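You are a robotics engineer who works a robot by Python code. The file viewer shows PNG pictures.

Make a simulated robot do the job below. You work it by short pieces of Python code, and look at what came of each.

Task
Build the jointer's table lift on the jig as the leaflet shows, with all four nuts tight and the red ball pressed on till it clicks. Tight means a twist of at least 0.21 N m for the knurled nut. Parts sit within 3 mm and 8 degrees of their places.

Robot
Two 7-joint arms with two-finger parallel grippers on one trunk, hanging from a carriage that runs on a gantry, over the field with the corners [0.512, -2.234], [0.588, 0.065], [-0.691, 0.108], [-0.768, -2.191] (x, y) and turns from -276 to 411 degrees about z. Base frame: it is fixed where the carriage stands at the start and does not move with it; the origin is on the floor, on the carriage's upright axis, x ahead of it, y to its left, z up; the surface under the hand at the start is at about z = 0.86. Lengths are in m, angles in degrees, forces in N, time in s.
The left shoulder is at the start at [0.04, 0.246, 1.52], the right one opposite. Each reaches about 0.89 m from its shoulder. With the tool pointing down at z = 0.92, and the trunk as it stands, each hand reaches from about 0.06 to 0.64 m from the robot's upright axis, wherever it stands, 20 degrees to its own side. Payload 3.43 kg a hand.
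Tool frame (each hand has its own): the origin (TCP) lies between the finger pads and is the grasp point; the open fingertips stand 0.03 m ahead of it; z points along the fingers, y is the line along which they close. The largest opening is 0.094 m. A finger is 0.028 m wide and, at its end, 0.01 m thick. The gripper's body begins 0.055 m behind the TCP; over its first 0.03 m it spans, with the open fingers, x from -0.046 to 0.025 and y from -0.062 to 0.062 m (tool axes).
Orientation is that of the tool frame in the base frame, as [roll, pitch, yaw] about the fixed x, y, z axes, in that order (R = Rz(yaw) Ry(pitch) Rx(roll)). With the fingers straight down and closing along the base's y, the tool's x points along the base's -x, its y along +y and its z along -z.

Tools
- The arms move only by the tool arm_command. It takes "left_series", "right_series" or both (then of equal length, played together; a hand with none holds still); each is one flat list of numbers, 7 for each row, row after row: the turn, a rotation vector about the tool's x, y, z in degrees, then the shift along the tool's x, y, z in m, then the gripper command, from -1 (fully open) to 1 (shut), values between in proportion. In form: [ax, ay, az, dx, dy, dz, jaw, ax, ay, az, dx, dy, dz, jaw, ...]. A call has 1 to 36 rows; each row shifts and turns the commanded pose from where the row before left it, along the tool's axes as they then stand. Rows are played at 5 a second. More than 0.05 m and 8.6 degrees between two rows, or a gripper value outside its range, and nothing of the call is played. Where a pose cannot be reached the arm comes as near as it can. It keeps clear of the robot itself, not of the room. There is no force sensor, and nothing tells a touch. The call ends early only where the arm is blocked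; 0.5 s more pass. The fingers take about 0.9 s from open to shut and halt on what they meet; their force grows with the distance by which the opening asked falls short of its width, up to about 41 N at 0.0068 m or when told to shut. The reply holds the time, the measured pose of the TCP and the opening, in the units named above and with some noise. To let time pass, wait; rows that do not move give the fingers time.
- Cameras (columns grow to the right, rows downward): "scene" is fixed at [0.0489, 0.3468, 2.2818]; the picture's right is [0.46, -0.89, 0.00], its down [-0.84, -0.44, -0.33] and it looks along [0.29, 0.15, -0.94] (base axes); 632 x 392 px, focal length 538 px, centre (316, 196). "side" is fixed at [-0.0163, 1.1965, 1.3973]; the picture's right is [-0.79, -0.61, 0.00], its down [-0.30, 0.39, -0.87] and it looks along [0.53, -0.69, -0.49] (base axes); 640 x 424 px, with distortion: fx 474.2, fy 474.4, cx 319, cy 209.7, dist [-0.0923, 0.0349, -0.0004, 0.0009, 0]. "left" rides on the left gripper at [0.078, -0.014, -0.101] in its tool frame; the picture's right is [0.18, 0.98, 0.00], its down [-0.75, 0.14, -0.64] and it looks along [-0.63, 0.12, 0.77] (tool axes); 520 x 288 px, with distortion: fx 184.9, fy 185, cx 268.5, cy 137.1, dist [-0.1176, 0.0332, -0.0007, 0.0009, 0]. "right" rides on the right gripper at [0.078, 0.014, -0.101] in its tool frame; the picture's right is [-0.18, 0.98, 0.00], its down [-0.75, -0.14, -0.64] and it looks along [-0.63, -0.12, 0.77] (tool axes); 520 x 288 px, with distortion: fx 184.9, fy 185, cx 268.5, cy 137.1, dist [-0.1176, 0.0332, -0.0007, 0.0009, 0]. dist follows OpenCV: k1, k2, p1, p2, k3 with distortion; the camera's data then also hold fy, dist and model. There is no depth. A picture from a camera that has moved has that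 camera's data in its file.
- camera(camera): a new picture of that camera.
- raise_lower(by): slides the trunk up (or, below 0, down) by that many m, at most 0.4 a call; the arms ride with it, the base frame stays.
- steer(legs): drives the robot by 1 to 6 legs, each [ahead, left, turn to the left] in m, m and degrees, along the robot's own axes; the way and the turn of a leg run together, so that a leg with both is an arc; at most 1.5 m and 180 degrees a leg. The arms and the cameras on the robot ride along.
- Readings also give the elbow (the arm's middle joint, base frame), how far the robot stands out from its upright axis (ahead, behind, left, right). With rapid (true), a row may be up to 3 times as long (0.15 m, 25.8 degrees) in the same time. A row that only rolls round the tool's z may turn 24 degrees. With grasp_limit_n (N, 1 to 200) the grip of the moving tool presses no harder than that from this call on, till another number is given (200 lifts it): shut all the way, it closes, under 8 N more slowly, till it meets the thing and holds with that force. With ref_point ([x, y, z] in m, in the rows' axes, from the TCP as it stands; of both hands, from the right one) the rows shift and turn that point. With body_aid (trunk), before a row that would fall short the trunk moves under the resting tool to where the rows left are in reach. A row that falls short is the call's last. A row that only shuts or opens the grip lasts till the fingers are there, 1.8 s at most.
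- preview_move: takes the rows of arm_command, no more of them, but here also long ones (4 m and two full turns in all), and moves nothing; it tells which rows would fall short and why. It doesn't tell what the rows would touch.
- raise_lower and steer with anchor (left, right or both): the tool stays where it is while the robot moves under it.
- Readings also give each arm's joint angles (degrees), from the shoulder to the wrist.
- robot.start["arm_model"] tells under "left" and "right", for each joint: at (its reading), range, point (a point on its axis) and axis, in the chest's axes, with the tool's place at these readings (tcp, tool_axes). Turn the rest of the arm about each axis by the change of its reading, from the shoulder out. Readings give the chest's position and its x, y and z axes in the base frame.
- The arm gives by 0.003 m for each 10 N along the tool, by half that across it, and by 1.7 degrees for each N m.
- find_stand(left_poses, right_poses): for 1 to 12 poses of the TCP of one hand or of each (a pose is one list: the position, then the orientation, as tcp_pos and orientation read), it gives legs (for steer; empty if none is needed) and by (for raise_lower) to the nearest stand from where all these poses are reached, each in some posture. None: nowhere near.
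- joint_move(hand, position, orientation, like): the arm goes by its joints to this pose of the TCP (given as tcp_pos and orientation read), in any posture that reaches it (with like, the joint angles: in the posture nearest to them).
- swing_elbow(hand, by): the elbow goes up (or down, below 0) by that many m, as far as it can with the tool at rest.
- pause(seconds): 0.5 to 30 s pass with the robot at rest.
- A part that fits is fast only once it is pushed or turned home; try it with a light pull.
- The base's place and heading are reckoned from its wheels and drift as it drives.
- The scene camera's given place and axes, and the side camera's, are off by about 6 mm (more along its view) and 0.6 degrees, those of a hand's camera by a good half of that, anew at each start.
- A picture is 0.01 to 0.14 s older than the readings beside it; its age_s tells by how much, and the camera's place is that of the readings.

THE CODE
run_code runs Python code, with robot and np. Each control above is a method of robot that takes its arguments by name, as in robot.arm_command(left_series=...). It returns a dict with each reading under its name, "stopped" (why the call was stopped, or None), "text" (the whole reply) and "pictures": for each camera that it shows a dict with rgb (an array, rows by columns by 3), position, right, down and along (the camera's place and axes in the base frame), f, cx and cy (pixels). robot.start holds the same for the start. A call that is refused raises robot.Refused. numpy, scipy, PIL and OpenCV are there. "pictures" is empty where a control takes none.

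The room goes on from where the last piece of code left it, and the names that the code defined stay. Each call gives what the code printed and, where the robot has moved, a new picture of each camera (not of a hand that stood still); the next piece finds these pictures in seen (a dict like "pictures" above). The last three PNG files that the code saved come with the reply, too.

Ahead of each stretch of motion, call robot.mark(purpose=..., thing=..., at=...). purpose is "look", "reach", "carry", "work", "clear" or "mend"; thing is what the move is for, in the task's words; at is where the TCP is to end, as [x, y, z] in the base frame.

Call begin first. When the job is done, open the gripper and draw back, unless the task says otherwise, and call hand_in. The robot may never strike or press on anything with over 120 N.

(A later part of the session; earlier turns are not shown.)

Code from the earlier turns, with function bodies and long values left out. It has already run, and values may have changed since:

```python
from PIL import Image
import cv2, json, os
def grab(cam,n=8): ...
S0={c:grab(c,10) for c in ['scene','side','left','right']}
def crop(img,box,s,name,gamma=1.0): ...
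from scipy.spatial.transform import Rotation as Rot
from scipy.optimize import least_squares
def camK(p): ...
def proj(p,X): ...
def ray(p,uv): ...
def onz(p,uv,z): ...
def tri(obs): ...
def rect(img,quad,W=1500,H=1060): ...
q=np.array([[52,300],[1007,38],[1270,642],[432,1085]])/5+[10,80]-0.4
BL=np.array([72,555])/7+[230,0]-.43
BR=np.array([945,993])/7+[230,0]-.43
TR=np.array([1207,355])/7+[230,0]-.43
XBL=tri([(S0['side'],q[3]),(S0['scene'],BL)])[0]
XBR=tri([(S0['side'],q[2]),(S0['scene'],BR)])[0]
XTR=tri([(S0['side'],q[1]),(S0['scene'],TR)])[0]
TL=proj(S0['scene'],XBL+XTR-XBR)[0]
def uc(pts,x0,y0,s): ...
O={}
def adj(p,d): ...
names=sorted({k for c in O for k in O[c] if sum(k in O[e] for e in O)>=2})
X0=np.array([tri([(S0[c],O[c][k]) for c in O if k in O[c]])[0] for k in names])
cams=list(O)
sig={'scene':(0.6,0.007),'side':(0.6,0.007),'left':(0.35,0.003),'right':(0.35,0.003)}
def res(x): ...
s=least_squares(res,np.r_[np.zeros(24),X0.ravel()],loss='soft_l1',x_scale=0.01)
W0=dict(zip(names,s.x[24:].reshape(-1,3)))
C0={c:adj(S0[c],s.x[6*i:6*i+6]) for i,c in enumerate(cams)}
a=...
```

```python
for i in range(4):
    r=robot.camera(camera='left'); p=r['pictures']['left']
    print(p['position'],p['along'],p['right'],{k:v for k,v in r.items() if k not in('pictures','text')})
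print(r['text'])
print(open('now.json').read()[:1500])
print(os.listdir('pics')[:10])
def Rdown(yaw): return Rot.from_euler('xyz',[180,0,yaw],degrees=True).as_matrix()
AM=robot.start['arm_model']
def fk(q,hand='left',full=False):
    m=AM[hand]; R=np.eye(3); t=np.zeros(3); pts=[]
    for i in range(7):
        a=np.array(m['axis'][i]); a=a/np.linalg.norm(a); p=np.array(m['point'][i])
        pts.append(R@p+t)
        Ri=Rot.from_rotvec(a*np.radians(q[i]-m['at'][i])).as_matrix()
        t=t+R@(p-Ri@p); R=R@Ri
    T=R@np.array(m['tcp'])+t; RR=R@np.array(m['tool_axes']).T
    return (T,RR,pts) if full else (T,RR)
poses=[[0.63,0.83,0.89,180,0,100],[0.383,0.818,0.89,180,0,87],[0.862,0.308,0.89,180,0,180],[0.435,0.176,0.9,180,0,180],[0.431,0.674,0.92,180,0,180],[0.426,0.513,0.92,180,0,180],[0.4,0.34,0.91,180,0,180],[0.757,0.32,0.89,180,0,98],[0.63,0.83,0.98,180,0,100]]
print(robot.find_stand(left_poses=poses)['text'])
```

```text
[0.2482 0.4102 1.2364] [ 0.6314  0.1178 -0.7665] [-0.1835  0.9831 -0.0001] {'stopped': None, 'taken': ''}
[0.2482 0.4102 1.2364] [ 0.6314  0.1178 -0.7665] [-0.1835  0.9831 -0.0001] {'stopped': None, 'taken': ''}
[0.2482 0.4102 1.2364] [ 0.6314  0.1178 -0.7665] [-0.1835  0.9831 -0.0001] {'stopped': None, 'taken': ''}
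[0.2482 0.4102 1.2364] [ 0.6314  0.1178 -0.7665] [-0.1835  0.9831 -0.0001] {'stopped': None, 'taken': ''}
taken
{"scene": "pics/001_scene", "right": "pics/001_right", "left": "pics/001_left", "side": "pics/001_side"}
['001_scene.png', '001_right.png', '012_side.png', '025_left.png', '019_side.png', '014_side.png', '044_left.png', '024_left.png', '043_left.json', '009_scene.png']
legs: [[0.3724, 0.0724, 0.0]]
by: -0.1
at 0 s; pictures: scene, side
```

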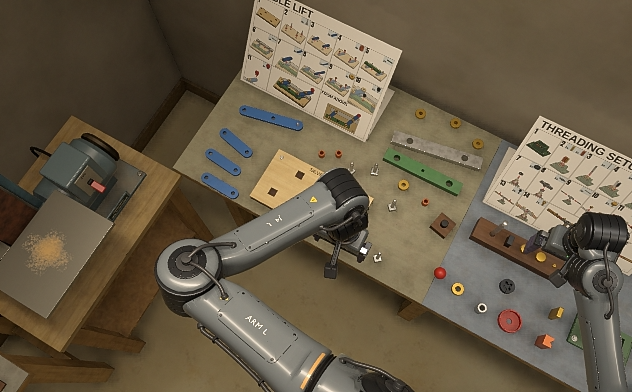

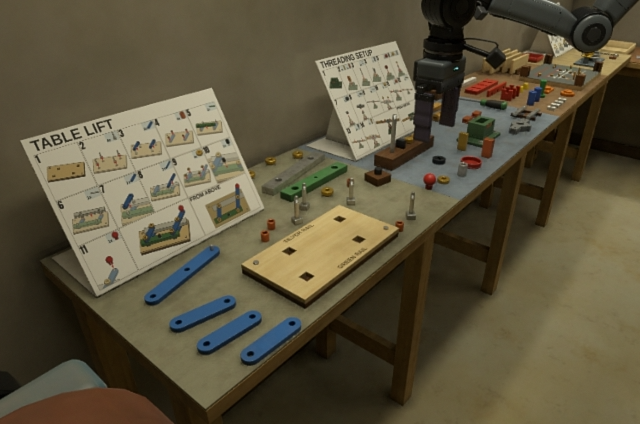

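```python
def _rv(a,th):
    K=np.array([[0,-a[2],a[1]],[a[2],0,-a[0]],[-a[1],a[0],0]]); return np.eye(3)+np.sin(th)*K+(1-np.cos(th))*K@K
_M={h:(np.array(AM[h]['axis'])/np.linalg.norm(AM[h]['axis'],axis=1,keepdims=True),np.array(AM[h]['point']),np.array(AM[h]['at']),np.array(AM[h]['tcp']),np.array(AM[h]['tool_axes']).T,np.array(AM[h]['range'])) for h in AM}
def fk(q,hand='left',full=False):
    A,Pn,at,tcp,ta,rg=_M[hand]; R=np.eye(3); t=np.zeros(3); pts=[];ax=[]
    for i in range(7):
        pts.append(R@Pn[i]+t); ax.append(R@A[i]); Ri=_rv(A[i],np.radians(q[i]-at[i]))
        t=t+R@(Pn[i]-Ri@Pn[i]); R=R@Ri
    return (R@tcp+t,R@ta,np.array(pts),np.array(ax)) if full else (R@tcp+t,R@ta)
def ik_down(pc,q0,hand='left'):
    rg=_M[hand][5]; mid=rg.mean(1); hw=(rg[:,1]-rg[:,0])/2
    def f(q):
        T,R=fk(np.r_[q,0],hand); return np.r_[(T-pc)*1000,(R[:2,2])*300,((q-mid[:6])/hw[:6])**3*1.0]
    s=least_squares(f,np.clip(q0[:6],rg[:6,0]+1,rg[:6,1]-1),bounds=(rg[:6,0],rg[:6,1]),max_nfev=40)
    q=s.x; T,R,pts,_=fk(np.r_[q,0],hand,True)
    return q,np.linalg.norm(s.fun[:5]),np.min(np.minimum(q-rg[:6,0],rg[:6,1]-q)),np.degrees(np.arctan2(R[1,0],R[0,0])),pts[3]
T={'lever':[0.628,0.825,0.89],'leverUp':[0.6,0.8,0.99],'l1':[0.383,0.818,0.89],'n2':[0.862,0.308,0.89],'ball':[0.435,0.176,0.9],'pFL':[0.431,0.674,0.93],'pFR':[0.426,0.513,0.93],'pBR':[0.505,0.47,0.93],'pBL':[0.509,0.632,0.93],'b4':[0.4,0.34,0.91],'b4up':[0.4,0.34,1.0],'u4':[0.394,0.40,0.89],'gC':[0.68,0.33,0.89],'pin':[0.562,0.218,0.91]}
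qL=np.array(AM['left']['at'])
for bx,hd,cz in [(0.37,0,1.42),(0.30,0,1.35),(0.27,0,1.30),(0.30,-15,1.35),(0.33,15,1.35)]:
    print('stand',bx,hd,cz)
    for k,v in T.items():
        pc=Rot.from_euler('z',-hd,degrees=True).apply(np.array(v)-[bx,0.07,cz])
        best=min([ik_down(pc,q0) for q0 in (qL,np.array([20,20,0,90,0,-70.]))],key=lambda b:b[1]*10-b[2])
        print('  ',k,best[0].round(0),'err %.1f margin %.0f yaw0 %.0f elbowz %.2f'%(best[1],best[2],best[3]+hd,best[4][2]+cz))
```

```text
stand 0.37 0 1.42
   lever [ 33.  74. -78.  45. -48.  18.] err 0.0 margin 36 yaw0 114 elbowz 1.32
   leverUp [  1.  98. -51.  77. -42.  18.] err 0.0 margin 42 yaw0 99 elbowz 1.44
   l1 [-12.  92. -85.  71.   7.  21.] err 0.0 margin 54 yaw0 87 elbowz 1.40
   n2 [ 11.  -0.   5.  81. -30. -93.] err 0.0 margin 22 yaw0 155 elbowz 1.09
   ball [-16.  39. -61. 128. -36. -85.] err 0.0 margin 16 yaw0 76 elbowz 1.15
   pFL [ -6. 106. -82. 107.  -2.  -1.] err 0.0 margin 37 yaw0 88 elbowz 1.48
   pFR [ -7. 101. -80. 129.  -3. -28.] err 0.0 margin 15 yaw0 87 elbowz 1.45
   pBR [  1.  93. -67. 130. -29. -33.] err 0.0 margin 14 yaw0 72 elbowz 1.41
   pBL [  1. 103. -72. 111. -19.  -7.] err 0.0 margin 33 yaw0 83 elbowz 1.47
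   b4 [-11.  76. -81. 136.   6. -60.] err 0.0 margin 8 yaw0 98 elbowz 1.31
   b4up [-58. -23.  41. 144. -84. -66.] err 38.5 margin 0 yaw0 138 elbowz 1.23
   u4 [-12.  82. -82. 130.   6. -48.] err 0.0 margin 14 yaw0 95 elbowz 1.34
   gC [-19.   6.  -9. 112.  38. -94.] err 0.0 margin 21 yaw0 -152 elbowz 1.09
   pin [-25.  26. -43. 126.  37. -91.] err 0.0 margin 18 yaw0 168 elbowz 1.13
stand 0.3 0 1.35
   lever [ 21.  30.  52.  56.  19. -93.] err 0.0 margin 22 yaw0 -103 elbowz 1.10
   leverUp [-26.  88.  10.  67. -74.   5.] err 0.0 margin 10 yaw0 113 elbowz 1.33
   l1 [ -3. 104. -80.  81.  -7.  22.] err 0.0 margin 43 yaw0 90 elbowz 1.40
   n2 [  24.    1.   -8.   75.   25. -100.] err 0.0 margin 15 yaw0 -162 elbowz 1.05
   ball [  77.    6. -131.  136.  -68.  -39.] err 0.0 margin 8 yaw0 -37 elbowz 1.25
   pFL [ 10. 114. -78. 113. -21.   2.] err 0.0 margin 31 yaw0 86 elbowz 1.46
   pFR [ 10. 110. -74. 137. -26. -23.] err 0.0 margin 7 yaw0 73 elbowz 1.44
   pBR [  2.  96. -46. 135. -52. -24.] err 0.0 margin 9 yaw0 57 elbowz 1.36
   pBL [ 12. 107. -63. 114. -37.  -2.] err 0.0 margin 30 yaw0 79 elbowz 1.43
   b4 [-33.  57. -17. 144. -84. -58.] err 11.3 margin 0 yaw0 44 elbowz 1.17
   b4up [ -5.  70. -37. 144. -84. -39.] err 93.2 margin 0 yaw0 32 elbowz 1.21
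   u4 [-50. -10.   8. 141.  65. -90.] err 0.0 margin 3 yaw0 -101 elbowz 1.11
   gC [  76.   51. -109.  110.  -64.  -18.] err 0.0 margin 20 yaw0 34 elbowz 1.28
   pin [  77.   34. -115.  128.  -70.  -29.] err 0.0 margin 14 yaw0 -2 elbowz 1.27
stand 0.27 0 1.3
   lever [ 25.  33.  44.  57.  28. -98.] err 0.0 margin 17 yaw0 -100 elbowz 1.06
   leverUp [ 83.  87. -91.  63. -82.   3.] err 0.0 margin 2 yaw0 114 elbowz 1.29
   l1 [  5. 110. -79.  86. -17.  24.] err 0.0 margin 37 yaw0 93 elbowz 1.39
   n2 [  82.   26. -103.   61.  -71.    2.] err 0.0 margin 13 yaw0 54 elbowz 1.25
   ball [  90.    7. -128.  142.  -65.  -29.] err 0.0 margin 2 yaw0 -39 elbowz 1.28
   pFL [ 24. 118. -77. 116. -36.   5.] err 0.0 margin 28 yaw0 86 elbowz 1.42
   pFR [ 22. 114. -71. 141. -41. -17.] err 0.0 margin 3 yaw0 66 elbowz 1.41
   pBR [-14. 105. -22. 138. -54. -15.] err 0.0 margin 6 yaw0 48 elbowz 1.36
   pBL [ 12. 111. -55. 116. -44.   2.] err 0.0 margin 28 yaw0 75 elbowz 1.40
   b4 [ 10.  69. -53. 144. -84. -43.] err 47.0 margin 0 yaw0 27 elbowz 1.16
   b4up [ 58.  74. -83. 144. -84. -14.] err 113.0 margin 0 yaw0 22 elbowz 1.24
   u4 [ -48.   28.   -9.  144.   84. -102.] err 18.8 margin 0 yaw0 -123 elbowz 1.08
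   gC [  79.   51. -103.  110.  -72.  -13.] err 0.1 margin 12 yaw0 33 elbowz 1.25
   pin [  89.   33. -117.  131.  -69.  -18.] err 0.0 margin 13 yaw0 -4 elbowz 1.28
stand 0.3 -15 1.35
   lever [  0.  94. -70.  59. -25.  33.] err 0.0 margin 53 yaw0 87 elbowz 1.35
   leverUp [ 12. 114. -82.  82. -23.  31.] err 0.0 margin 33 yaw0 84 elbowz 1.46
   l1 [ -24.   95. -103.   73.   39.   18.] err 0.0 margin 42 yaw0 62 elbowz 1.35
   n2 [ 66.  54. -89.  83. -70. -12.] err 0.0 margin 14 yaw0 48 elbowz 1.26
   ball [  74.    6. -136.  141.  -69.  -46.] err 0.0 margin 3 yaw0 -57 elbowz 1.24
   pFL [-15. 115. -96. 112.  20.   4.] err 0.0 margin 32 yaw0 76 elbowz 1.46
   pFR [-13. 115. -90. 137.  14. -22.] err 0.0 margin 7 yaw0 80 elbowz 1.46
   pBR [  4. 112. -78. 139. -17. -25.] err 0.0 margin 5 yaw0 63 elbowz 1.45
   pBL [ -2. 118. -86. 117.  -1.   1.] err 0.0 margin 27 yaw0 73 elbowz 1.48
   b4 [-58. -23.  44. 144. -84. -64.] err 15.9 margin 0 yaw0 124 elbowz 1.16
   b4up [-52. -23.  21. 144.  84. -98.] err 101.9 margin 0 yaw0 -80 elbowz 1.13
   u4 [-15.  94. -88. 142.  18. -46.] err 0.0 margin 2 yaw0 88 elbowz 1.34
   gC [ 56.  73. -92. 120. -64. -25.] err 0.0 margin 20 yaw0 33 elbowz 1.28
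   pin [  73.   48. -118.  137.  -68.  -37.] err 0.0 margin 7 yaw0 -9 elbowz 1.27
stand 0.33 15 1.35
   lever [ 33.  31.  36.  44. -39. -87.] err 0.0 margin 28 yaw0 -157 elbowz 1.13
   leverUp [  85.   70. -102.   61.  -74.    6.] err 0.1 margin 10 yaw0 112 elbowz 1.33
   l1 [  6.  92. -51.  76. -46.  12.] err 0.0 margin 38 yaw0 115 elbowz 1.34
   n2 [  79.    6. -111.   52.  -65.    5.] err 0.0 margin 19 yaw0 56 elbowz 1.27
   ball [  77.   -1. -129.  133.  -69.  -36.] err 0.0 margin 11 yaw0 -27 elbowz 1.25
   pFL [  3. 103. -48. 110. -44.  -2.] err 0.0 margin 34 yaw0 91 elbowz 1.40
   pFR [  2.  96. -45. 134. -52. -24.] err 0.0 margin 10 yaw0 72 elbowz 1.37
   pBR [ 61.  77. -93. 130. -69. -25.] err 0.0 margin 14 yaw0 57 elbowz 1.30
   pBL [ 42.  87. -70. 109. -64. -10.] err 0.0 margin 20 yaw0 86 elbowz 1.32
   b4 [ 29.  62. -79. 144. -84. -52.] err 1.2 margin 0 yaw0 29 elbowz 1.19
   b4up [ 57.  60. -95. 144. -84. -31.] err 76.9 margin 0 yaw0 22 elbowz 1.24
   u4 [ 20.  79. -75. 140. -57. -46.] err 0.0 margin 4 yaw0 61 elbowz 1.26
   gC [  79.   33. -112.  103.  -65.  -15.] err 0.0 margin 19 yaw0 37 elbowz 1.28
   pin [  81.   19. -118.  123.  -68.  -24.] err 0.0 margin 16 yaw0 3 elbowz 1.28
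at 0 s; pictures: none, as the robot has not moved
```

```python
def RofE(e): return Rot.from_euler('xyz',e,degrees=True).as_matrix()
def mkrows(p0,R0,poses):
    rows=[];p=np.array(p0,float);R=R0.copy()
    for (p1,R1,j) in poses:
        rv=Rot.from_matrix(R.T@R1).as_rotvec(degrees=True); d=R.T@(np.array(p1)-p)
        rows+= [float(x) for x in rv]+[float(x) for x in d]+[float(j)]
        p=np.array(p1,float);R=R1
    return rows
def line(p0,R0,p1,R1,j,step=0.045,astep=8.0):
    p0=np.array(p0,float);p1=np.array(p1,float); rv=Rot.from_matrix(R0.T@R1).as_rotvec()
    n=int(max(1,np.ceil(np.linalg.norm(p1-p0)/step),np.ceil(np.degrees(np.linalg.norm(rv))/astep)))
    return [(p0+(p1-p0)*k/n,R0@Rot.from_rotvec(rv*k/n).as_matrix(),j) for k in range(1,n+1)]
pr=np.array(robot.start['right_tcp_pos']);Rr=RofE(robot.start['right_orientation'])
for tgt in ([0.27,-0.42,1.24],[0.25,-0.35,1.22],[0.30,-0.40,1.25]):
    r=robot.preview_move(right_series=mkrows(pr,Rr,line(pr,Rr,tgt,Rr,-1)))
    print(tgt,r['text'])
for cz in (1.48,1.42,1.36):
    print('chest',cz)
    for k,v in T.items():
        pc=np.array(v)-[0.31,0.07,cz]
        best=ik_down(pc,np.array([0,90,-70,110,-20,-20.]))
        print('  ',k,best[0].round(0),'err %.1f margin %.0f yaw0 %.0f elbowz %.2f'%(best[1],best[2],best[3],best[4][2]+cz))
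```

```text
[0.27, -0.42, 1.24] right hand would fall short: row 1, 2, 3, 4, 5, 6, 7, 8, 9, 10, 11 (row 1: joint 6 at its end (1 is at the shoulder); short by 0.022 m and 0.0 degrees; another posture of the arm reaches the last pose; with body_aid the robot looks for a place from which the rows are in reach)
[0.25, -0.35, 1.22] right hand would fall short: row 1, 2, 3, 4, 5, 6, 7, 8, 9, 10 (row 1: joint 6 at its end (1 is at the shoulder); short by 0.022 m and 0.0 degrees; the last pose is in reach with the trunk moved by -0.25 m; with body_aid the robot looks for a place from which the rows are in reach)
[0.3, -0.4, 1.25] right hand would fall short: row 1, 2, 3, 4, 5, 6, 7, 8, 9, 10, 11 (row 1: joint 6 at its end (1 is at the shoulder); short by 0.021 m and 0.0 degrees; another posture of the arm reaches the last pose; with body_aid the robot looks for a place from which the rows are in reach)
chest 1.48
   lever [  41.   50. -138.   10.   -0.   50.] err 1.5 margin 8 yaw0 62 elbowz 1.29
   leverUp [ 35.  79. -70.  56. -55.  11.] err 0.0 margin 29 yaw0 112 elbowz 1.41
   l1 [ -7.  81. -72.  58. -11.  23.] err 0.0 margin 56 yaw0 97 elbowz 1.40
   n2 [ 57.  18. -87.  37. -60. -13.] err 0.0 margin 24 yaw0 75 elbowz 1.30
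   ball [-11.  34. -55. 115. -42. -77.] err 0.0 margin 29 yaw0 78 elbowz 1.19
   pFL [ -3.  94. -73.  96. -15.  -2.] err 0.0 margin 48 yaw0 88 elbowz 1.47
   pFR [ -3.  89. -71. 117. -18. -27.] err 0.0 margin 27 yaw0 82 elbowz 1.44
   pBR [  5.  79. -63. 115. -39. -31.] err 0.0 margin 29 yaw0 73 elbowz 1.39
   pBL [  3.  88. -63.  97. -31.  -8.] err 0.0 margin 47 yaw0 86 elbowz 1.44
   b4 [ -4.  67. -72. 124. -22. -55.] err 0.0 margin 20 yaw0 79 elbowz 1.32
   b4up [  0.  75. -69. 140. -43. -59.] err 0.0 margin 4 yaw0 57 elbowz 1.36
   u4 [ -6.  73. -73. 119. -14. -45.] err 0.0 margin 25 yaw0 85 elbowz 1.35
   gC [ 42.  46. -84.  90. -58. -31.] err 0.0 margin 26 yaw0 57 elbowz 1.29
   pin [ 38.  38. -89. 107. -66. -47.] err 0.0 margin 18 yaw0 32 elbowz 1.25
chest 1.42
   lever [  51.   62. -102.   28.  -48.   29.] err 0.0 margin 26 yaw0 111 elbowz 1.30
   leverUp [ 34.  86. -64.  64. -61.  10.] err 0.0 margin 23 yaw0 110 elbowz 1.39
   l1 [ -6.  92. -77.  71.  -7.  22.] err 0.0 margin 55 yaw0 92 elbowz 1.40
   n2 [ 65.  25. -94.  55. -65. -10.] err 0.0 margin 19 yaw0 62 elbowz 1.28
   ball [-28.  29. -41. 127. -29. -87.] err 0.0 margin 17 yaw0 103 elbowz 1.14
   pFL [ -0. 104. -75. 105. -14.  -1.] err 0.0 margin 39 yaw0 86 elbowz 1.47
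   pFR [ -1.  99. -72. 127. -19. -26.] err 0.0 margin 17 yaw0 78 elbowz 1.44
   pBR [  7.  87. -60. 125. -44. -30.] err 0.0 margin 19 yaw0 66 elbowz 1.38
   pBL [  5.  98. -63. 107. -32.  -6.] err 0.0 margin 37 yaw0 82 elbowz 1.44
   b4 [ -3.  73. -70. 135. -33. -58.] err 0.0 margin 9 yaw0 67 elbowz 1.29
   b4up [-37.  55. -12. 144. -84. -58.] err 32.6 margin 0 yaw0 48 elbowz 1.24
   u4 [ -5.  81. -73. 130. -18. -47.] err 0.0 margin 14 yaw0 79 elbowz 1.34
   gC [ 59.  49. -98. 101. -61. -25.] err 0.0 margin 23 yaw0 44 elbowz 1.29
   pin [  62.   36. -111.  118.  -66.  -37.] err 0.1 margin 18 yaw0 11 elbowz 1.27
chest 1.36
   lever [ 46.  72. -73.  39. -64.  11.] err 0.0 margin 20 yaw0 123 elbowz 1.27
   leverUp [-11.  97. -22.  73. -60.  16.] err 0.0 margin 24 yaw0 104 elbowz 1.38
   l1 [ -4. 102. -81.  80.  -5.  22.] err 0.0 margin 45 yaw0 90 elbowz 1.40
   n2 [  78.   29. -109.   68.  -63.   -1.] err 0.0 margin 21 yaw0 49 elbowz 1.29
   ball [  74.    6. -132.  135.  -68.  -41.] err 0.0 margin 9 yaw0 -37 elbowz 1.25
   pFL [ 16. 113. -84. 113. -22.   1.] err 0.0 margin 31 yaw0 88 elbowz 1.46
   pFR [  6. 109. -75. 136. -22. -24.] err 0.0 margin 8 yaw0 75 elbowz 1.44
   pBR [  4.  96. -52. 134. -49. -26.] err 0.0 margin 10 yaw0 59 elbowz 1.37
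   pBL [ 11. 107. -65. 114. -34.  -3.] err 0.0 margin 30 yaw0 79 elbowz 1.43
   b4 [-43.  49.  -7. 144. -84. -62.] err 3.7 margin 0 yaw0 54 elbowz 1.18
   b4up [-22.  66. -23. 144. -84. -46.] err 88.3 margin 0 yaw0 38 elbowz 1.21
   u4 [ -3.  90. -72. 140. -23. -48.] err 0.0 margin 4 yaw0 72 elbowz 1.33
   gC [  68.   52. -101.  110.  -67.  -22.] err 0.0 margin 17 yaw0 36 elbowz 1.27
   pin [  77.   33. -119.  128.  -67.  -30.] err 0.0 margin 16 yaw0 -2 elbowz 1.28
at 0 s; pictures: scene, side
```

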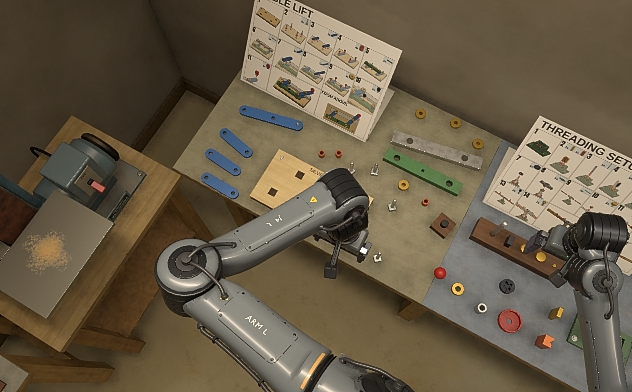

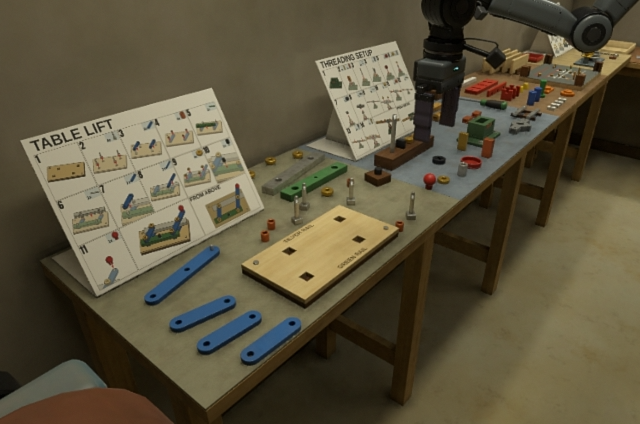

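```python
for q in ([-10,15,10,110,0,-100,20],[-15,10,10,115,0,-100,20],[-20,15,15,120,0,-100,20],[-20,25,25,125,10,-100,20]):
    Tt,R,pts,_=fk(np.array(q,float),'right',True); print(q,Tt+[0,0,1.52],Rot.from_matrix(R).as_euler('xyz',degrees=True),R[:,2],pts[3]+[0,0,1.52])
# wall / table back edge
for uv in [(1000,45),(1325,240),(1130,150)]:
    print(onz(C0['scene'],(np.array(uv)+.5)/4-.5+[170,80],0.86))
```

```text
[-10, 15, 10, 110, 0, -100, 20] [ 0.3727 -0.4274  1.0568] [-165.3655    7.7065  153.751 ] [ 0.0046 -0.284  -0.9588] [ 0.0138 -0.3391  1.1938]
[-15, 10, 10, 115, 0, -100, 20] [ 0.3424 -0.3872  1.0463] [-169.1225    5.6424  153.4613] [ 0.0021 -0.212  -0.9773] [-0.0163 -0.3103  1.1907]
[-20, 15, 15, 120, 0, -100, 20] [ 0.3151 -0.4465  1.0762] [-163.2805    9.5678  152.4147] [ 0.0079 -0.3287 -0.9444] [-0.0427 -0.3417  1.2041]
[-20, 25, 25, 125, 10, -100, 20] [ 0.3235 -0.5547  1.1826] [-160.5095   26.1556  141.2569] [ 0.1153 -0.5203 -0.8462] [-0.0364 -0.4013  1.227 ]
[[0.9151 0.4419 0.86  ]]
[[0.8777 0.1693 0.86  ]]
[[0.8795 0.3222 0.86  ]]
at 0 s; pictures: none, as the robot has not moved
```

```python
q=np.array([-28,28,25,128,10,-100,20.]); Tt,R=fk(q,'right'); pos=Tt+[0,0,1.52]; print(pos)
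robot.mark(purpose='clear',thing='right hand, out of the way of the leaflet',at=[float(x) for x in pos])
r=robot.joint_move(hand='right',position=[float(x) for x in pos],orientation=[float(x) for x in Rot.from_matrix(R).as_euler('xyz',degrees=True)],like=[float(x) for x in q])
print(r['text'])
```

```text
[ 0.2891 -0.5557  1.1773]
time: 2.7
left_tcp_pos: [0.3249, 0.4235, 1.1354]
left_orientation: [-180.0, 0.0, 180.0]
left_gripper_width: 0.0942
left_joint angles: [27.6, 81.1, -45.3, 118.7, -78.4, -15.2, 122.5]
left_elbow: [0.0926, 0.5756, 1.4665]
right_tcp_pos: [0.2885, -0.555, 1.1767]
right_orientation: [-154.1, 23.8, 146.9]
right_gripper_width: 0.0937
right_joint angles: [-28.2, 27.9, 25.0, 128.2, 10.7, -99.7, 19.5]
right_elbow: [-0.075, -0.4163, 1.2499]
trunk travel left (down, up): [-0.753, 0.028]
robot x, y, heading: [0.001, 0.0011, 0.3]
stands out: [0.394, 0.141, 0.652, 0.617]
chest position: [0.0, 0.0004, 1.5205]
chest axes: [[1.0, 0.0, 0.0], [0.0, 1.0, 0.0001], [0.0, -0.0001, 1.0]]
at 3 s; pictures: scene, right, side
```

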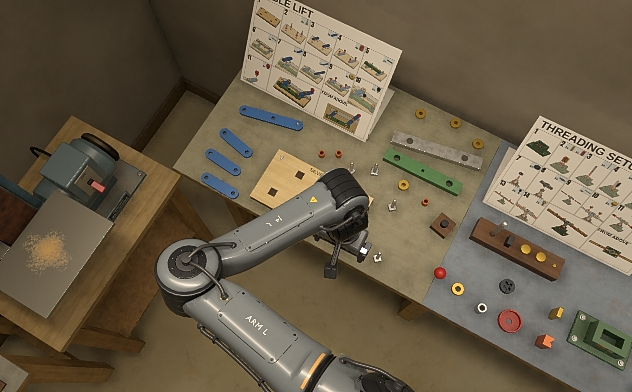

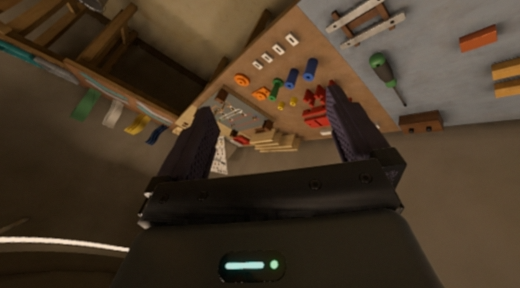

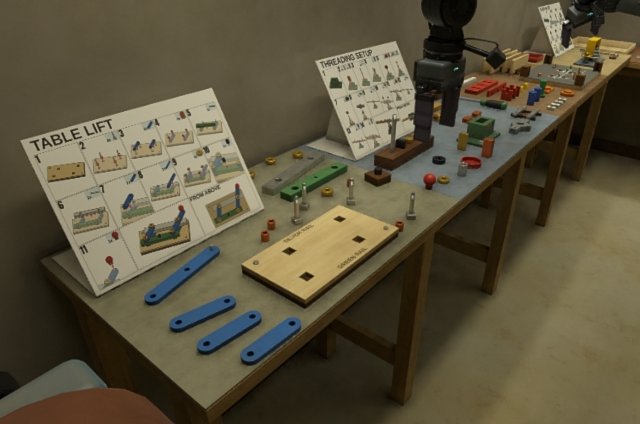

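```python
robot.mark(purpose='reach',thing='first bolt',at=[0.635,0.493,1.135])
r=robot.steer(legs=[[0.31,0.07,0.0]])
print(r['text']); print(r['pictures'].keys())
V1={c:grab(c,10) for c in ['scene','side','left']}
print({k:v for k,v in V1['left'].items() if k not in('rgb','ims')})
crop(V1['left']['rgb'],(0,0,520,230),3,'a.png',0.8)
```

```text
time: 4.9
left_tcp_pos: [0.6286, 0.4937, 1.1346]
left_orientation: [-180.0, 0.0, 180.0]
left_gripper_width: 0.0942
left_joint angles: [27.6, 81.1, -45.3, 118.7, -78.4, -15.2, 122.5]
left_elbow: [0.3988, 0.6467, 1.4645]
right_tcp_pos: [0.5917, -0.4852, 1.1775]
right_orientation: [-154.0, 23.9, 146.9]
right_gripper_width: 0.0937
right_joint angles: [-28.2, 28.0, 25.0, 128.1, 10.7, -99.8, 19.5]
right_elbow: [0.2283, -0.3467, 1.2479]
trunk travel left (down, up): [-0.753, 0.028]
robot x, y, heading: [0.3037, 0.0704, 0.2]
stands out: [0.394, 0.141, 0.652, 0.617]
chest position: [0.3036, 0.0685, 1.5196]
chest axes: [[1.0, 0.0, -0.0001], [0.0, 1.0, -0.0001], [0.0001, 0.0001, 1.0]]
dict_keys([])
{'position': array([0.551 , 0.4782, 1.2361]), 'right': array([-0.185 ,  0.9828, -0.0011]), 'down': array([0.7519, 0.1423, 0.6437]), 'along': array([ 0.6327,  0.1183, -0.7653]), 'f': 184.9, 'cx': 268.5, 'cy': 137.1, 'fy': 185.0, 'dist': array([-0.1176,  0.0332, -0.0007,  0.0009,  0.    ]), 'model': 'radial', 'age_s': 0.111}
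at 5 s; pictures: scene, right, left, side, a.png
```

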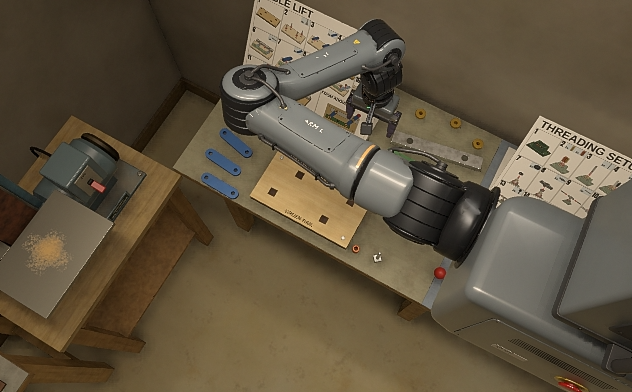

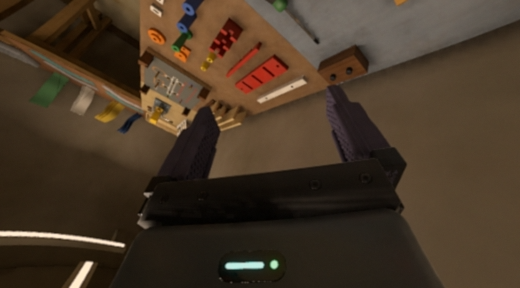

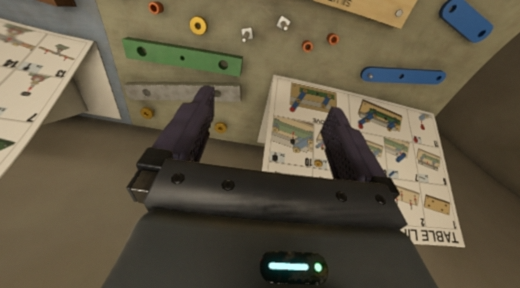

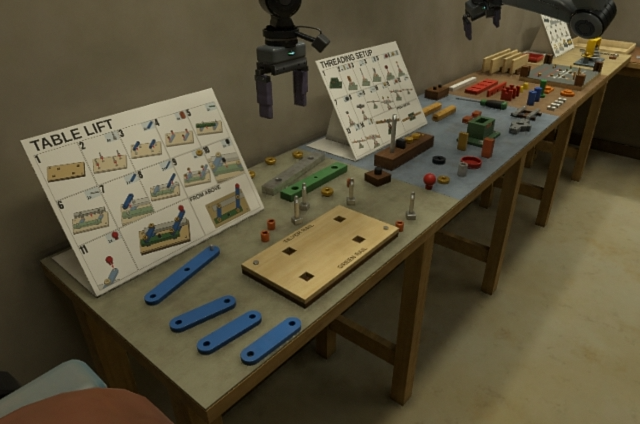

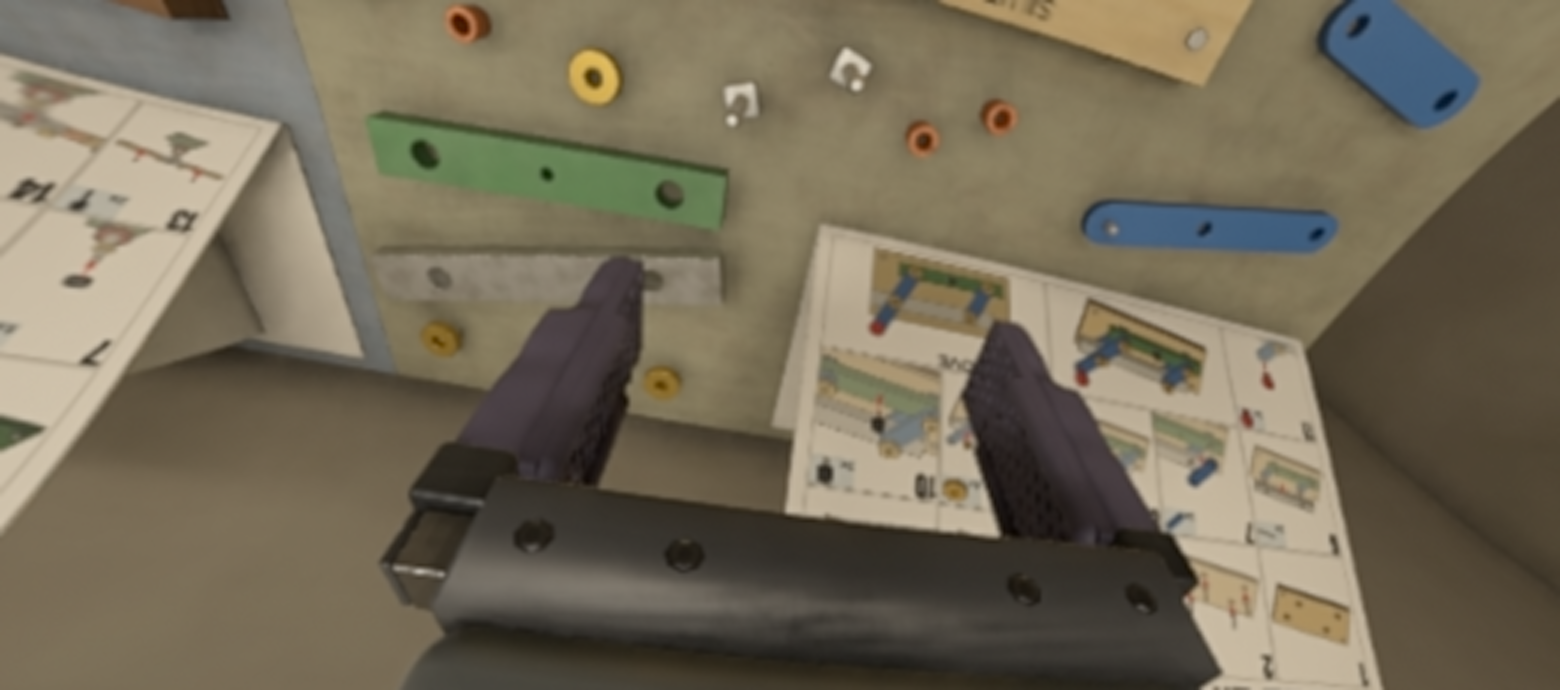

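```python
from PIL import ImageDraw
def ortho(p,c,z,half=0.03,res=0.0001,gamma=0.8,grid=0.01,label=None):
    hx,hy=(half,half) if np.isscalar(half) else half
    nx,ny=int(round(2*hx/res)),int(round(2*hy/res))
    xs=c[0]+hx-(np.arange(nx)+.5)*res; ys=c[1]+hy-(np.arange(ny)+.5)*res
    Xg,Yg=np.meshgrid(xs,ys,indexing='ij')
    uv=proj(p,np.c_[Xg.ravel(),Yg.ravel(),np.full(Xg.size,z)]).astype(np.float32).reshape(nx,ny,2)
    a=cv2.remap(np.asarray(p['rgb'],np.float32),uv[...,0],uv[...,1],cv2.INTER_CUBIC)
    im=Image.fromarray((255*(np.clip(a,0,255)/255)**gamma).astype(np.uint8)); d=ImageDraw.Draw(im)
    if grid:
        for x in np.arange(np.ceil((c[0]-hx)/grid)*grid,c[0]+hx,grid):
            v=(c[0]+hx-x)/res; d.line([(0,v),(8,v)],fill=(255,255,0)); d.text((9,v-5),'%d'%round(x*1000),fill=(255,255,0))
        for y in np.arange(np.ceil((c[1]-hy)/grid)*grid,c[1]+hy,grid):
            u=(c[1]+hy-y)/res; d.line([(u,0),(u,8)],fill=(255,255,0)); d.text((u-8,9),'%d'%round(y*1000),fill=(255,255,0))
    if label: d.text((5,im.size[1]-14),label,fill=(255,255,255))
    return im
def montage(ims,cols,name):
    w=max(i.size[0] for i in ims);h=max(i.size[1] for i in ims); rows=(len(ims)+cols-1)//cols
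    M=Image.new('RGB',(w*cols,h*rows))
    for k,i in enumerate(ims): M.paste(i,((k%cols)*w,(k//cols)*h))
    M.save(name)
dL=s.x[6:12] if False else None
ims=[]
for b in ['b1','b2','b3','b4']:
    for nm,p in [('scene',C0['scene']),('left0',C0['left']),('left1',V1['left']),('side',C0['side'])]:
        ims.append(ortho(p,W0[b],0.869,0.025,0.00016,label=b+nm))
montage(ims,4,'a.png')
```

```text
at 5 s; pictures: a.png
```

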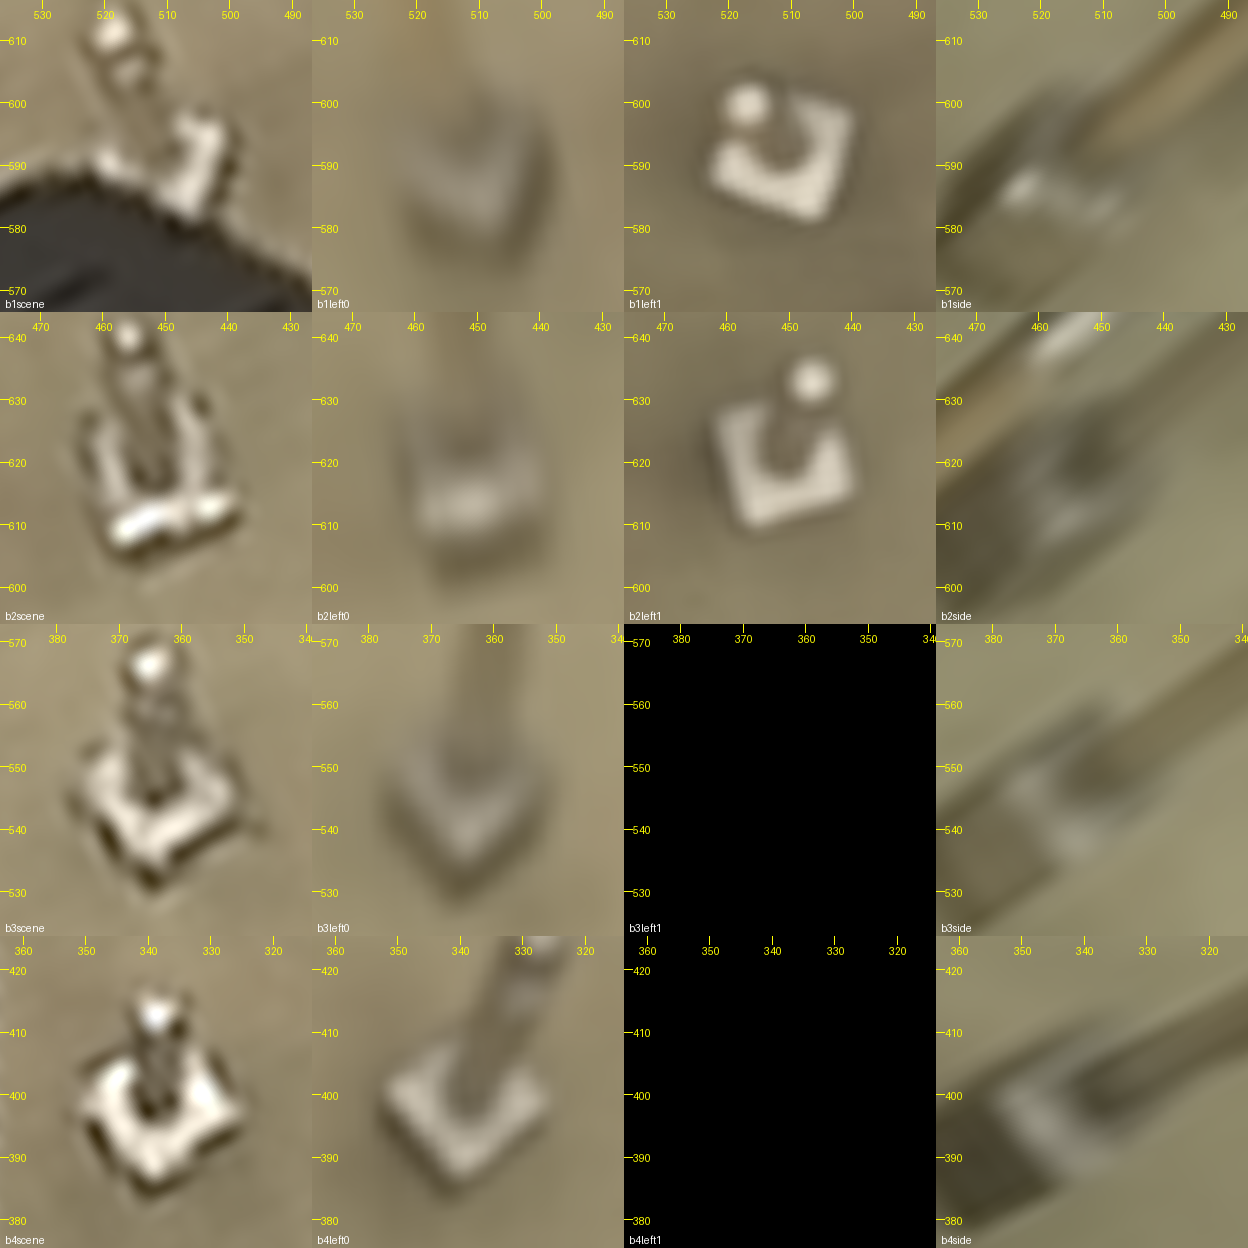

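```python
import pickle,time
WMAX=0.0942
def jaw(w): return float(np.clip(1-2*w/WMAX,-1,1))
ST=dict(p=np.array(r['left_tcp_pos'],float),yaw=180.0,tilt=np.zeros(2),j=-1.0,last=r)
VIEWS=[]
def Rof(yaw,tilt=(0,0)): return Rot.from_rotvec([tilt[0],tilt[1],0],degrees=True).as_matrix()@Rdown(yaw)
def plan(wps,acc=0.016,rad=0.03):
    # wps: list of dict(p,yaw,w|j,v,tilt,r); returns list of (p,yaw,tilt,j) rows
    S=[np.r_[ST['p'],ST['yaw'],ST['tilt'],ST['j']]];V=[];Rr=[]
    for w in wps:
        s=S[-1].copy()
        if 'p' in w: s[:3]=w['p']
        if 'z' in w: s[2]=w['z']
        if 'd' in w: s[:3]+=w['d']
        if 'yaw' in w: s[3]=w['yaw']
        if 'tilt' in w: s[4:6]=w['tilt']
        if 'w' in w: s[6]=jaw(w['w'])
        if 'j' in w: s[6]=w['j']
        S.append(s);V.append(w.get('v',0.045));Rr.append(w.get('r',rad))
    def ln(d): return max(np.linalg.norm(d[...,:3]),np.linalg.norm(d[...,3:6])*0.045/8.2,1e-6)
    L=[ln(S[i+1]-S[i]) for i in range(len(V))]
    pts=[S[0]];vs=[V[0]]
    for i in range(len(V)):
        a,b=S[i],S[i+1]
        r1=min(Rr[i],L[i]*0.5,L[i+1]*0.5) if i<len(V)-1 else 0
        st=pts[-1]; en=b+(a-b)*r1/L[i]
        for t in np.linspace(0,1,60)[1:]: pts.append(st+(en-st)*t); vs.append(V[i])
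        if r1>0:
            nx=b+(S[i+2]-b)*r1/L[i+1]
            for t in np.linspace(0,1,30)[1:]: pts.append((1-t)**2*en+2*t*(1-t)*b+t*t*nx); vs.append(min(V[i]+(V[i+1]-V[i])*t,max(0.012,np.sqrt(acc*r1*1.5))))
    pts=np.array(pts);vs=np.array(vs,float); ds=np.array([ln(d) for d in np.diff(pts,axis=0)])
    vs[0]=min(vs[0],0.006);vs[-1]=min(vs[-1],0.004)
    for i in range(len(ds)): vs[i+1]=min(vs[i+1],np.sqrt(vs[i]**2+2*acc*ds[i]))
    for i in range(len(ds)-1,-1,-1): vs[i]=min(vs[i],np.sqrt(vs[i+1]**2+2*acc*ds[i]))
    t=np.r_[0,np.cumsum(2*ds/(vs[1:]+vs[:-1]))]; n=int(max(1,np.ceil(t[-1]-0.02)))
    tt=np.linspace(0,t[-1],n+1)[1:]
    return np.stack([np.interp(tt,t,pts[:,k]) for k in range(7)],1)
def torows(Q): return mkrows(ST['p'],Rof(ST['yaw'],ST['tilt']),[(q[:3],Rof(q[3],q[4:6]),float(np.clip(q[6],-1,1))) for q in Q])
def meas(r): return np.array(r['left_tcp_pos'],float),RofE(r['left_orientation'])
def status(r):
    p,R=meas(r); e=Rot.from_matrix(R@Rof(ST['yaw'],ST['tilt']).T).as_rotvec(degrees=True)
    print('t',r['time'],'cmd',ST['p'],'yaw %.1f'%ST['yaw'],'| meas-cmd mm',((p-ST['p'])*1000).round(1),'deg',e.round(2),'w',r['left_gripper_width'],'q',r['left_joint angles'],'chest',r['chest position'][2],'STOP:'+str(r['stopped']) if r['stopped'] else '')
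def play(Q,quiet=False,**kw):
    Q=np.atleast_2d(Q)
    for k in range(0,len(Q),36):
        q=Q[k:k+36]; r=robot.arm_command(left_series=torows(q),**kw)
        ST.update(p=q[-1,:3].copy(),yaw=q[-1,3],tilt=q[-1,4:6].copy(),j=q[-1,6],last=r)
        if not quiet or r['stopped']: status(r)
        if r['stopped']: print(r['text']); raise RuntimeError('stopped')
    return r
def check(Q):
    return robot.preview_move(left_series=torows(Q[:36]))['text']
def go(wps,**kw):
    Q=plan(wps); t=check(Q)
    if 'fall short' in t or 'would' in t: print('PREVIEW:',t); raise RuntimeError('preview')
    return play(Q,**kw)
def cur(j=None): return np.r_[ST['p'],ST['yaw'],ST['tilt'],ST['j'] if j is None else j]
def view(name,n=8):
    g=grab('left',n); p,R=meas(ST['last'])
    v=dict(name=name,rgb=g['rgb'],given={k:g[k] for k in g if k not in('rgb','ims')},tp=p,tR=R,cmd=cur(),w=ST['last']['left_gripper_width'])
    VIEWS.append(v); return v
# nominal hand-eye from the start data
g=S0['left']; p0=np.array(robot.start['left_tcp_pos']);R0=RofE(robot.start['left_orientation'])
Rn=(camK(g)[2]@R0+camK(V1['left'])[2]@R0)/2; U,_,Vt=np.linalg.svd(Rn); Rn=U@Vt
HE0=dict(R=Rn,t=np.array([0.078,-0.014,-0.101])); HE=dict(HE0)
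print(Rn)
def cam(v,he=None,tp=None,tR=None):
    he=he or HE; tp=v.get('tp2',v['tp']) if tp is None else tp; tR=v.get('tR2',v['tR']) if tR is None else tR
    q=dict(v['given']); Rc=he['R']@tR.T; q['right'],q['down'],q['along']=Rc; q['position']=tp+tR@he['t']; q['rgb']=v['rgb']; return q
VIEWS.append(dict(name='top',rgb=V1['left']['rgb'],given={k:V1['left'][k] for k in g if k not in('rgb','ims')},tp=ST['p'].copy(),tR=Rdown(180),cmd=cur(),w=0.0942))
Q=plan([dict(p=[0.5918,0.5115,0.972],yaw=161,w=0.036)])
print(Q); print(check(Q))
```

```text
[[ 0.1843  0.9829  0.0006]
 [-0.7527  0.1415 -0.643 ]
 [-0.6321  0.118   0.7659]]
[[  0.6256   0.4952   1.1212 178.4325   0.       0.      -0.8981]
 [  0.6191   0.4983   1.0925 175.0849   0.       0.      -0.6803]
 [  0.6097   0.5029   1.0509 170.2167   0.       0.      -0.3637]
 [  0.6004   0.5073   1.0102 165.4653   0.       0.      -0.0547]
 [  0.5944   0.5102   0.9835 162.3433   0.       0.       0.1483]
 [  0.5918   0.5115   0.972  161.       0.       0.       0.2357]]
every row is in reach
at 5 s; pictures: scene, side
```

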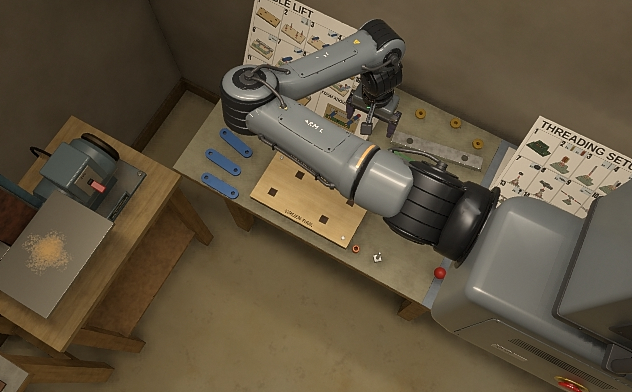

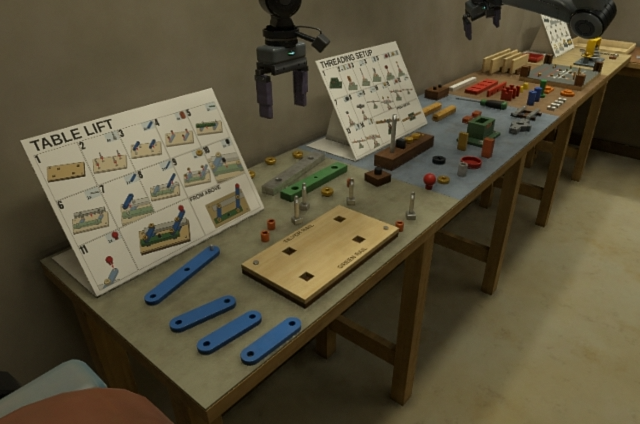

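```python
robot.mark(purpose='reach',thing='bolt 1',at=[0.5918,0.5115,0.912])
play(Q)
v=view('b1hover'); print(v['given']['position'],cam(v)['position'])
crop(v['rgb'],(0,0,520,200),3,'a.png',0.8)
```

```text
t 6.5 cmd [0.5918 0.5115 0.972 ] yaw 161.0 | meas-cmd mm [0.1 3.5 1. ] deg [ 0.22  0.03 -0.  ] w 0.036 q [14.0, 73.5, -55.3, 101.3, -52.4, -23.4, 84.4] chest 1.5196 
[0.5128 0.5264 1.0758] [0.5136 0.5268 1.0741]
at 6 s; pictures: scene, left, side, a.png
```

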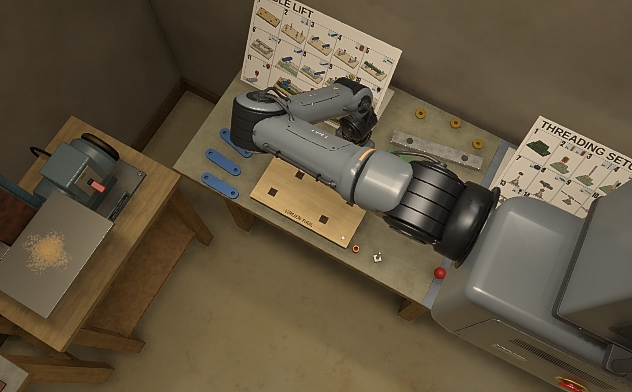

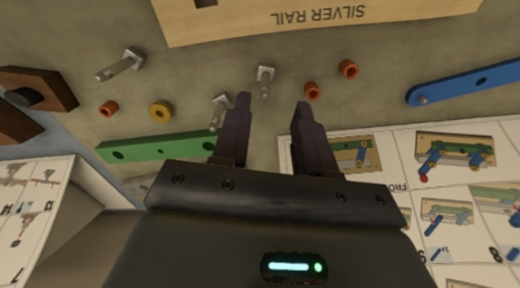

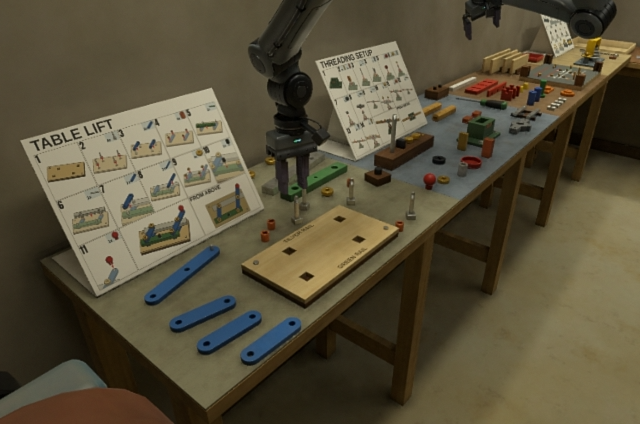

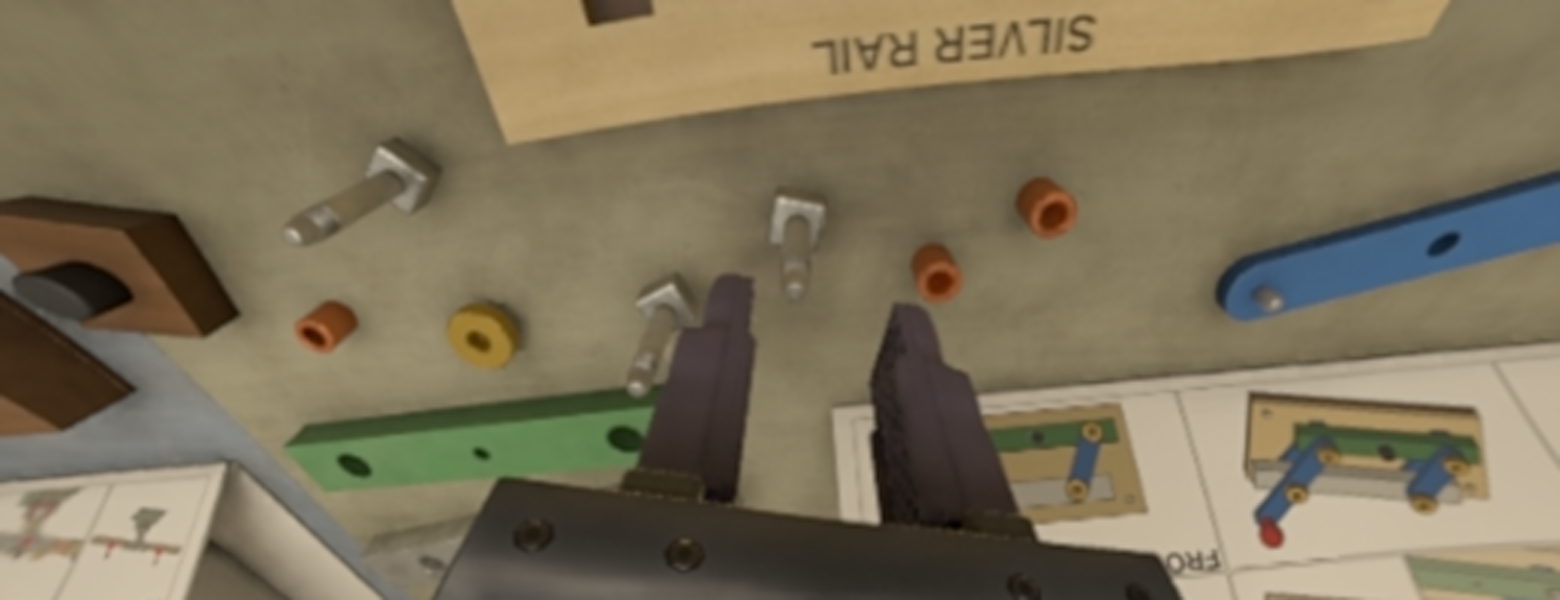

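```python
print(robot.preview_move(left_series=[0,0,90,-0.35,0,0,ST['j']])['text'])
print(robot.preview_move(left_series=[0,0,0,-0.35,0,0,ST['j'], 0,0,90,0,0,0,ST['j']])['text'])
print(robot.preview_move(left_series=[0,0,90,0,0,0,ST['j'], 0,0,0,-0.35,0,0,ST['j']])['text'])
q=np.array(ST['last']['left_joint angles']); Tt,R=fk(q); print(Tt+ST['last']['chest position'],ST['last']['left_tcp_pos'])
```

```text
every row is in reach
every row is in reach
every row is in reach
[0.5927 0.5132 0.9737] [0.5919, 0.515, 0.973]
at 6 s; pictures: scene, side
```

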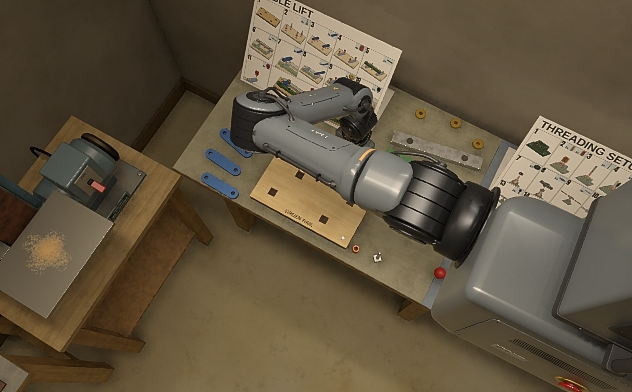

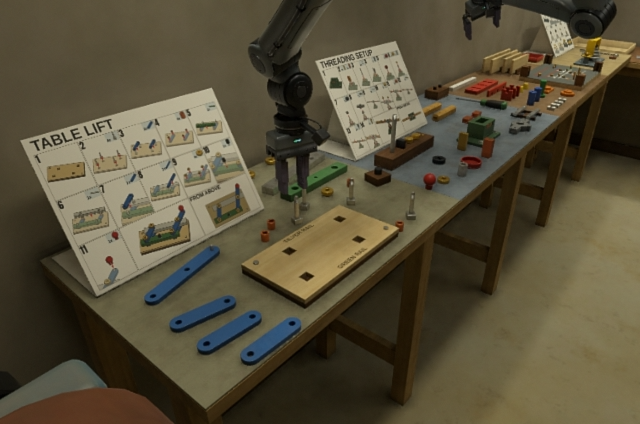

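```python
print(robot.preview_move(left_series=[0,0,90,-0.6,0,0,ST['j']])['text'])
print(robot.preview_move(left_series=[0,0,0,-0.6,0,0,ST['j'], 0,0,90,0,0,0,ST['j']])['text'])
print(robot.preview_move(left_series=[0,0,90,0,0,0,ST['j'], 0,0,0,-0.6,0,0,ST['j']])['text'])
```

```text
left hand would fall short: row 1 (row 1: the arm is stretched; short by 0.227 m and 34.0 degrees; no clear posture reaches the last pose from here; with body_aid the robot looks for a place from which the rows are in reach)
left hand would fall short: row 1, 2 (row 1: the arm is stretched; short by 0.227 m and 0.0 degrees; no clear posture reaches the last pose from here; with body_aid the robot looks for a place from which the rows are in reach)
every row is in reach
at 6 s; pictures: scene, side
```

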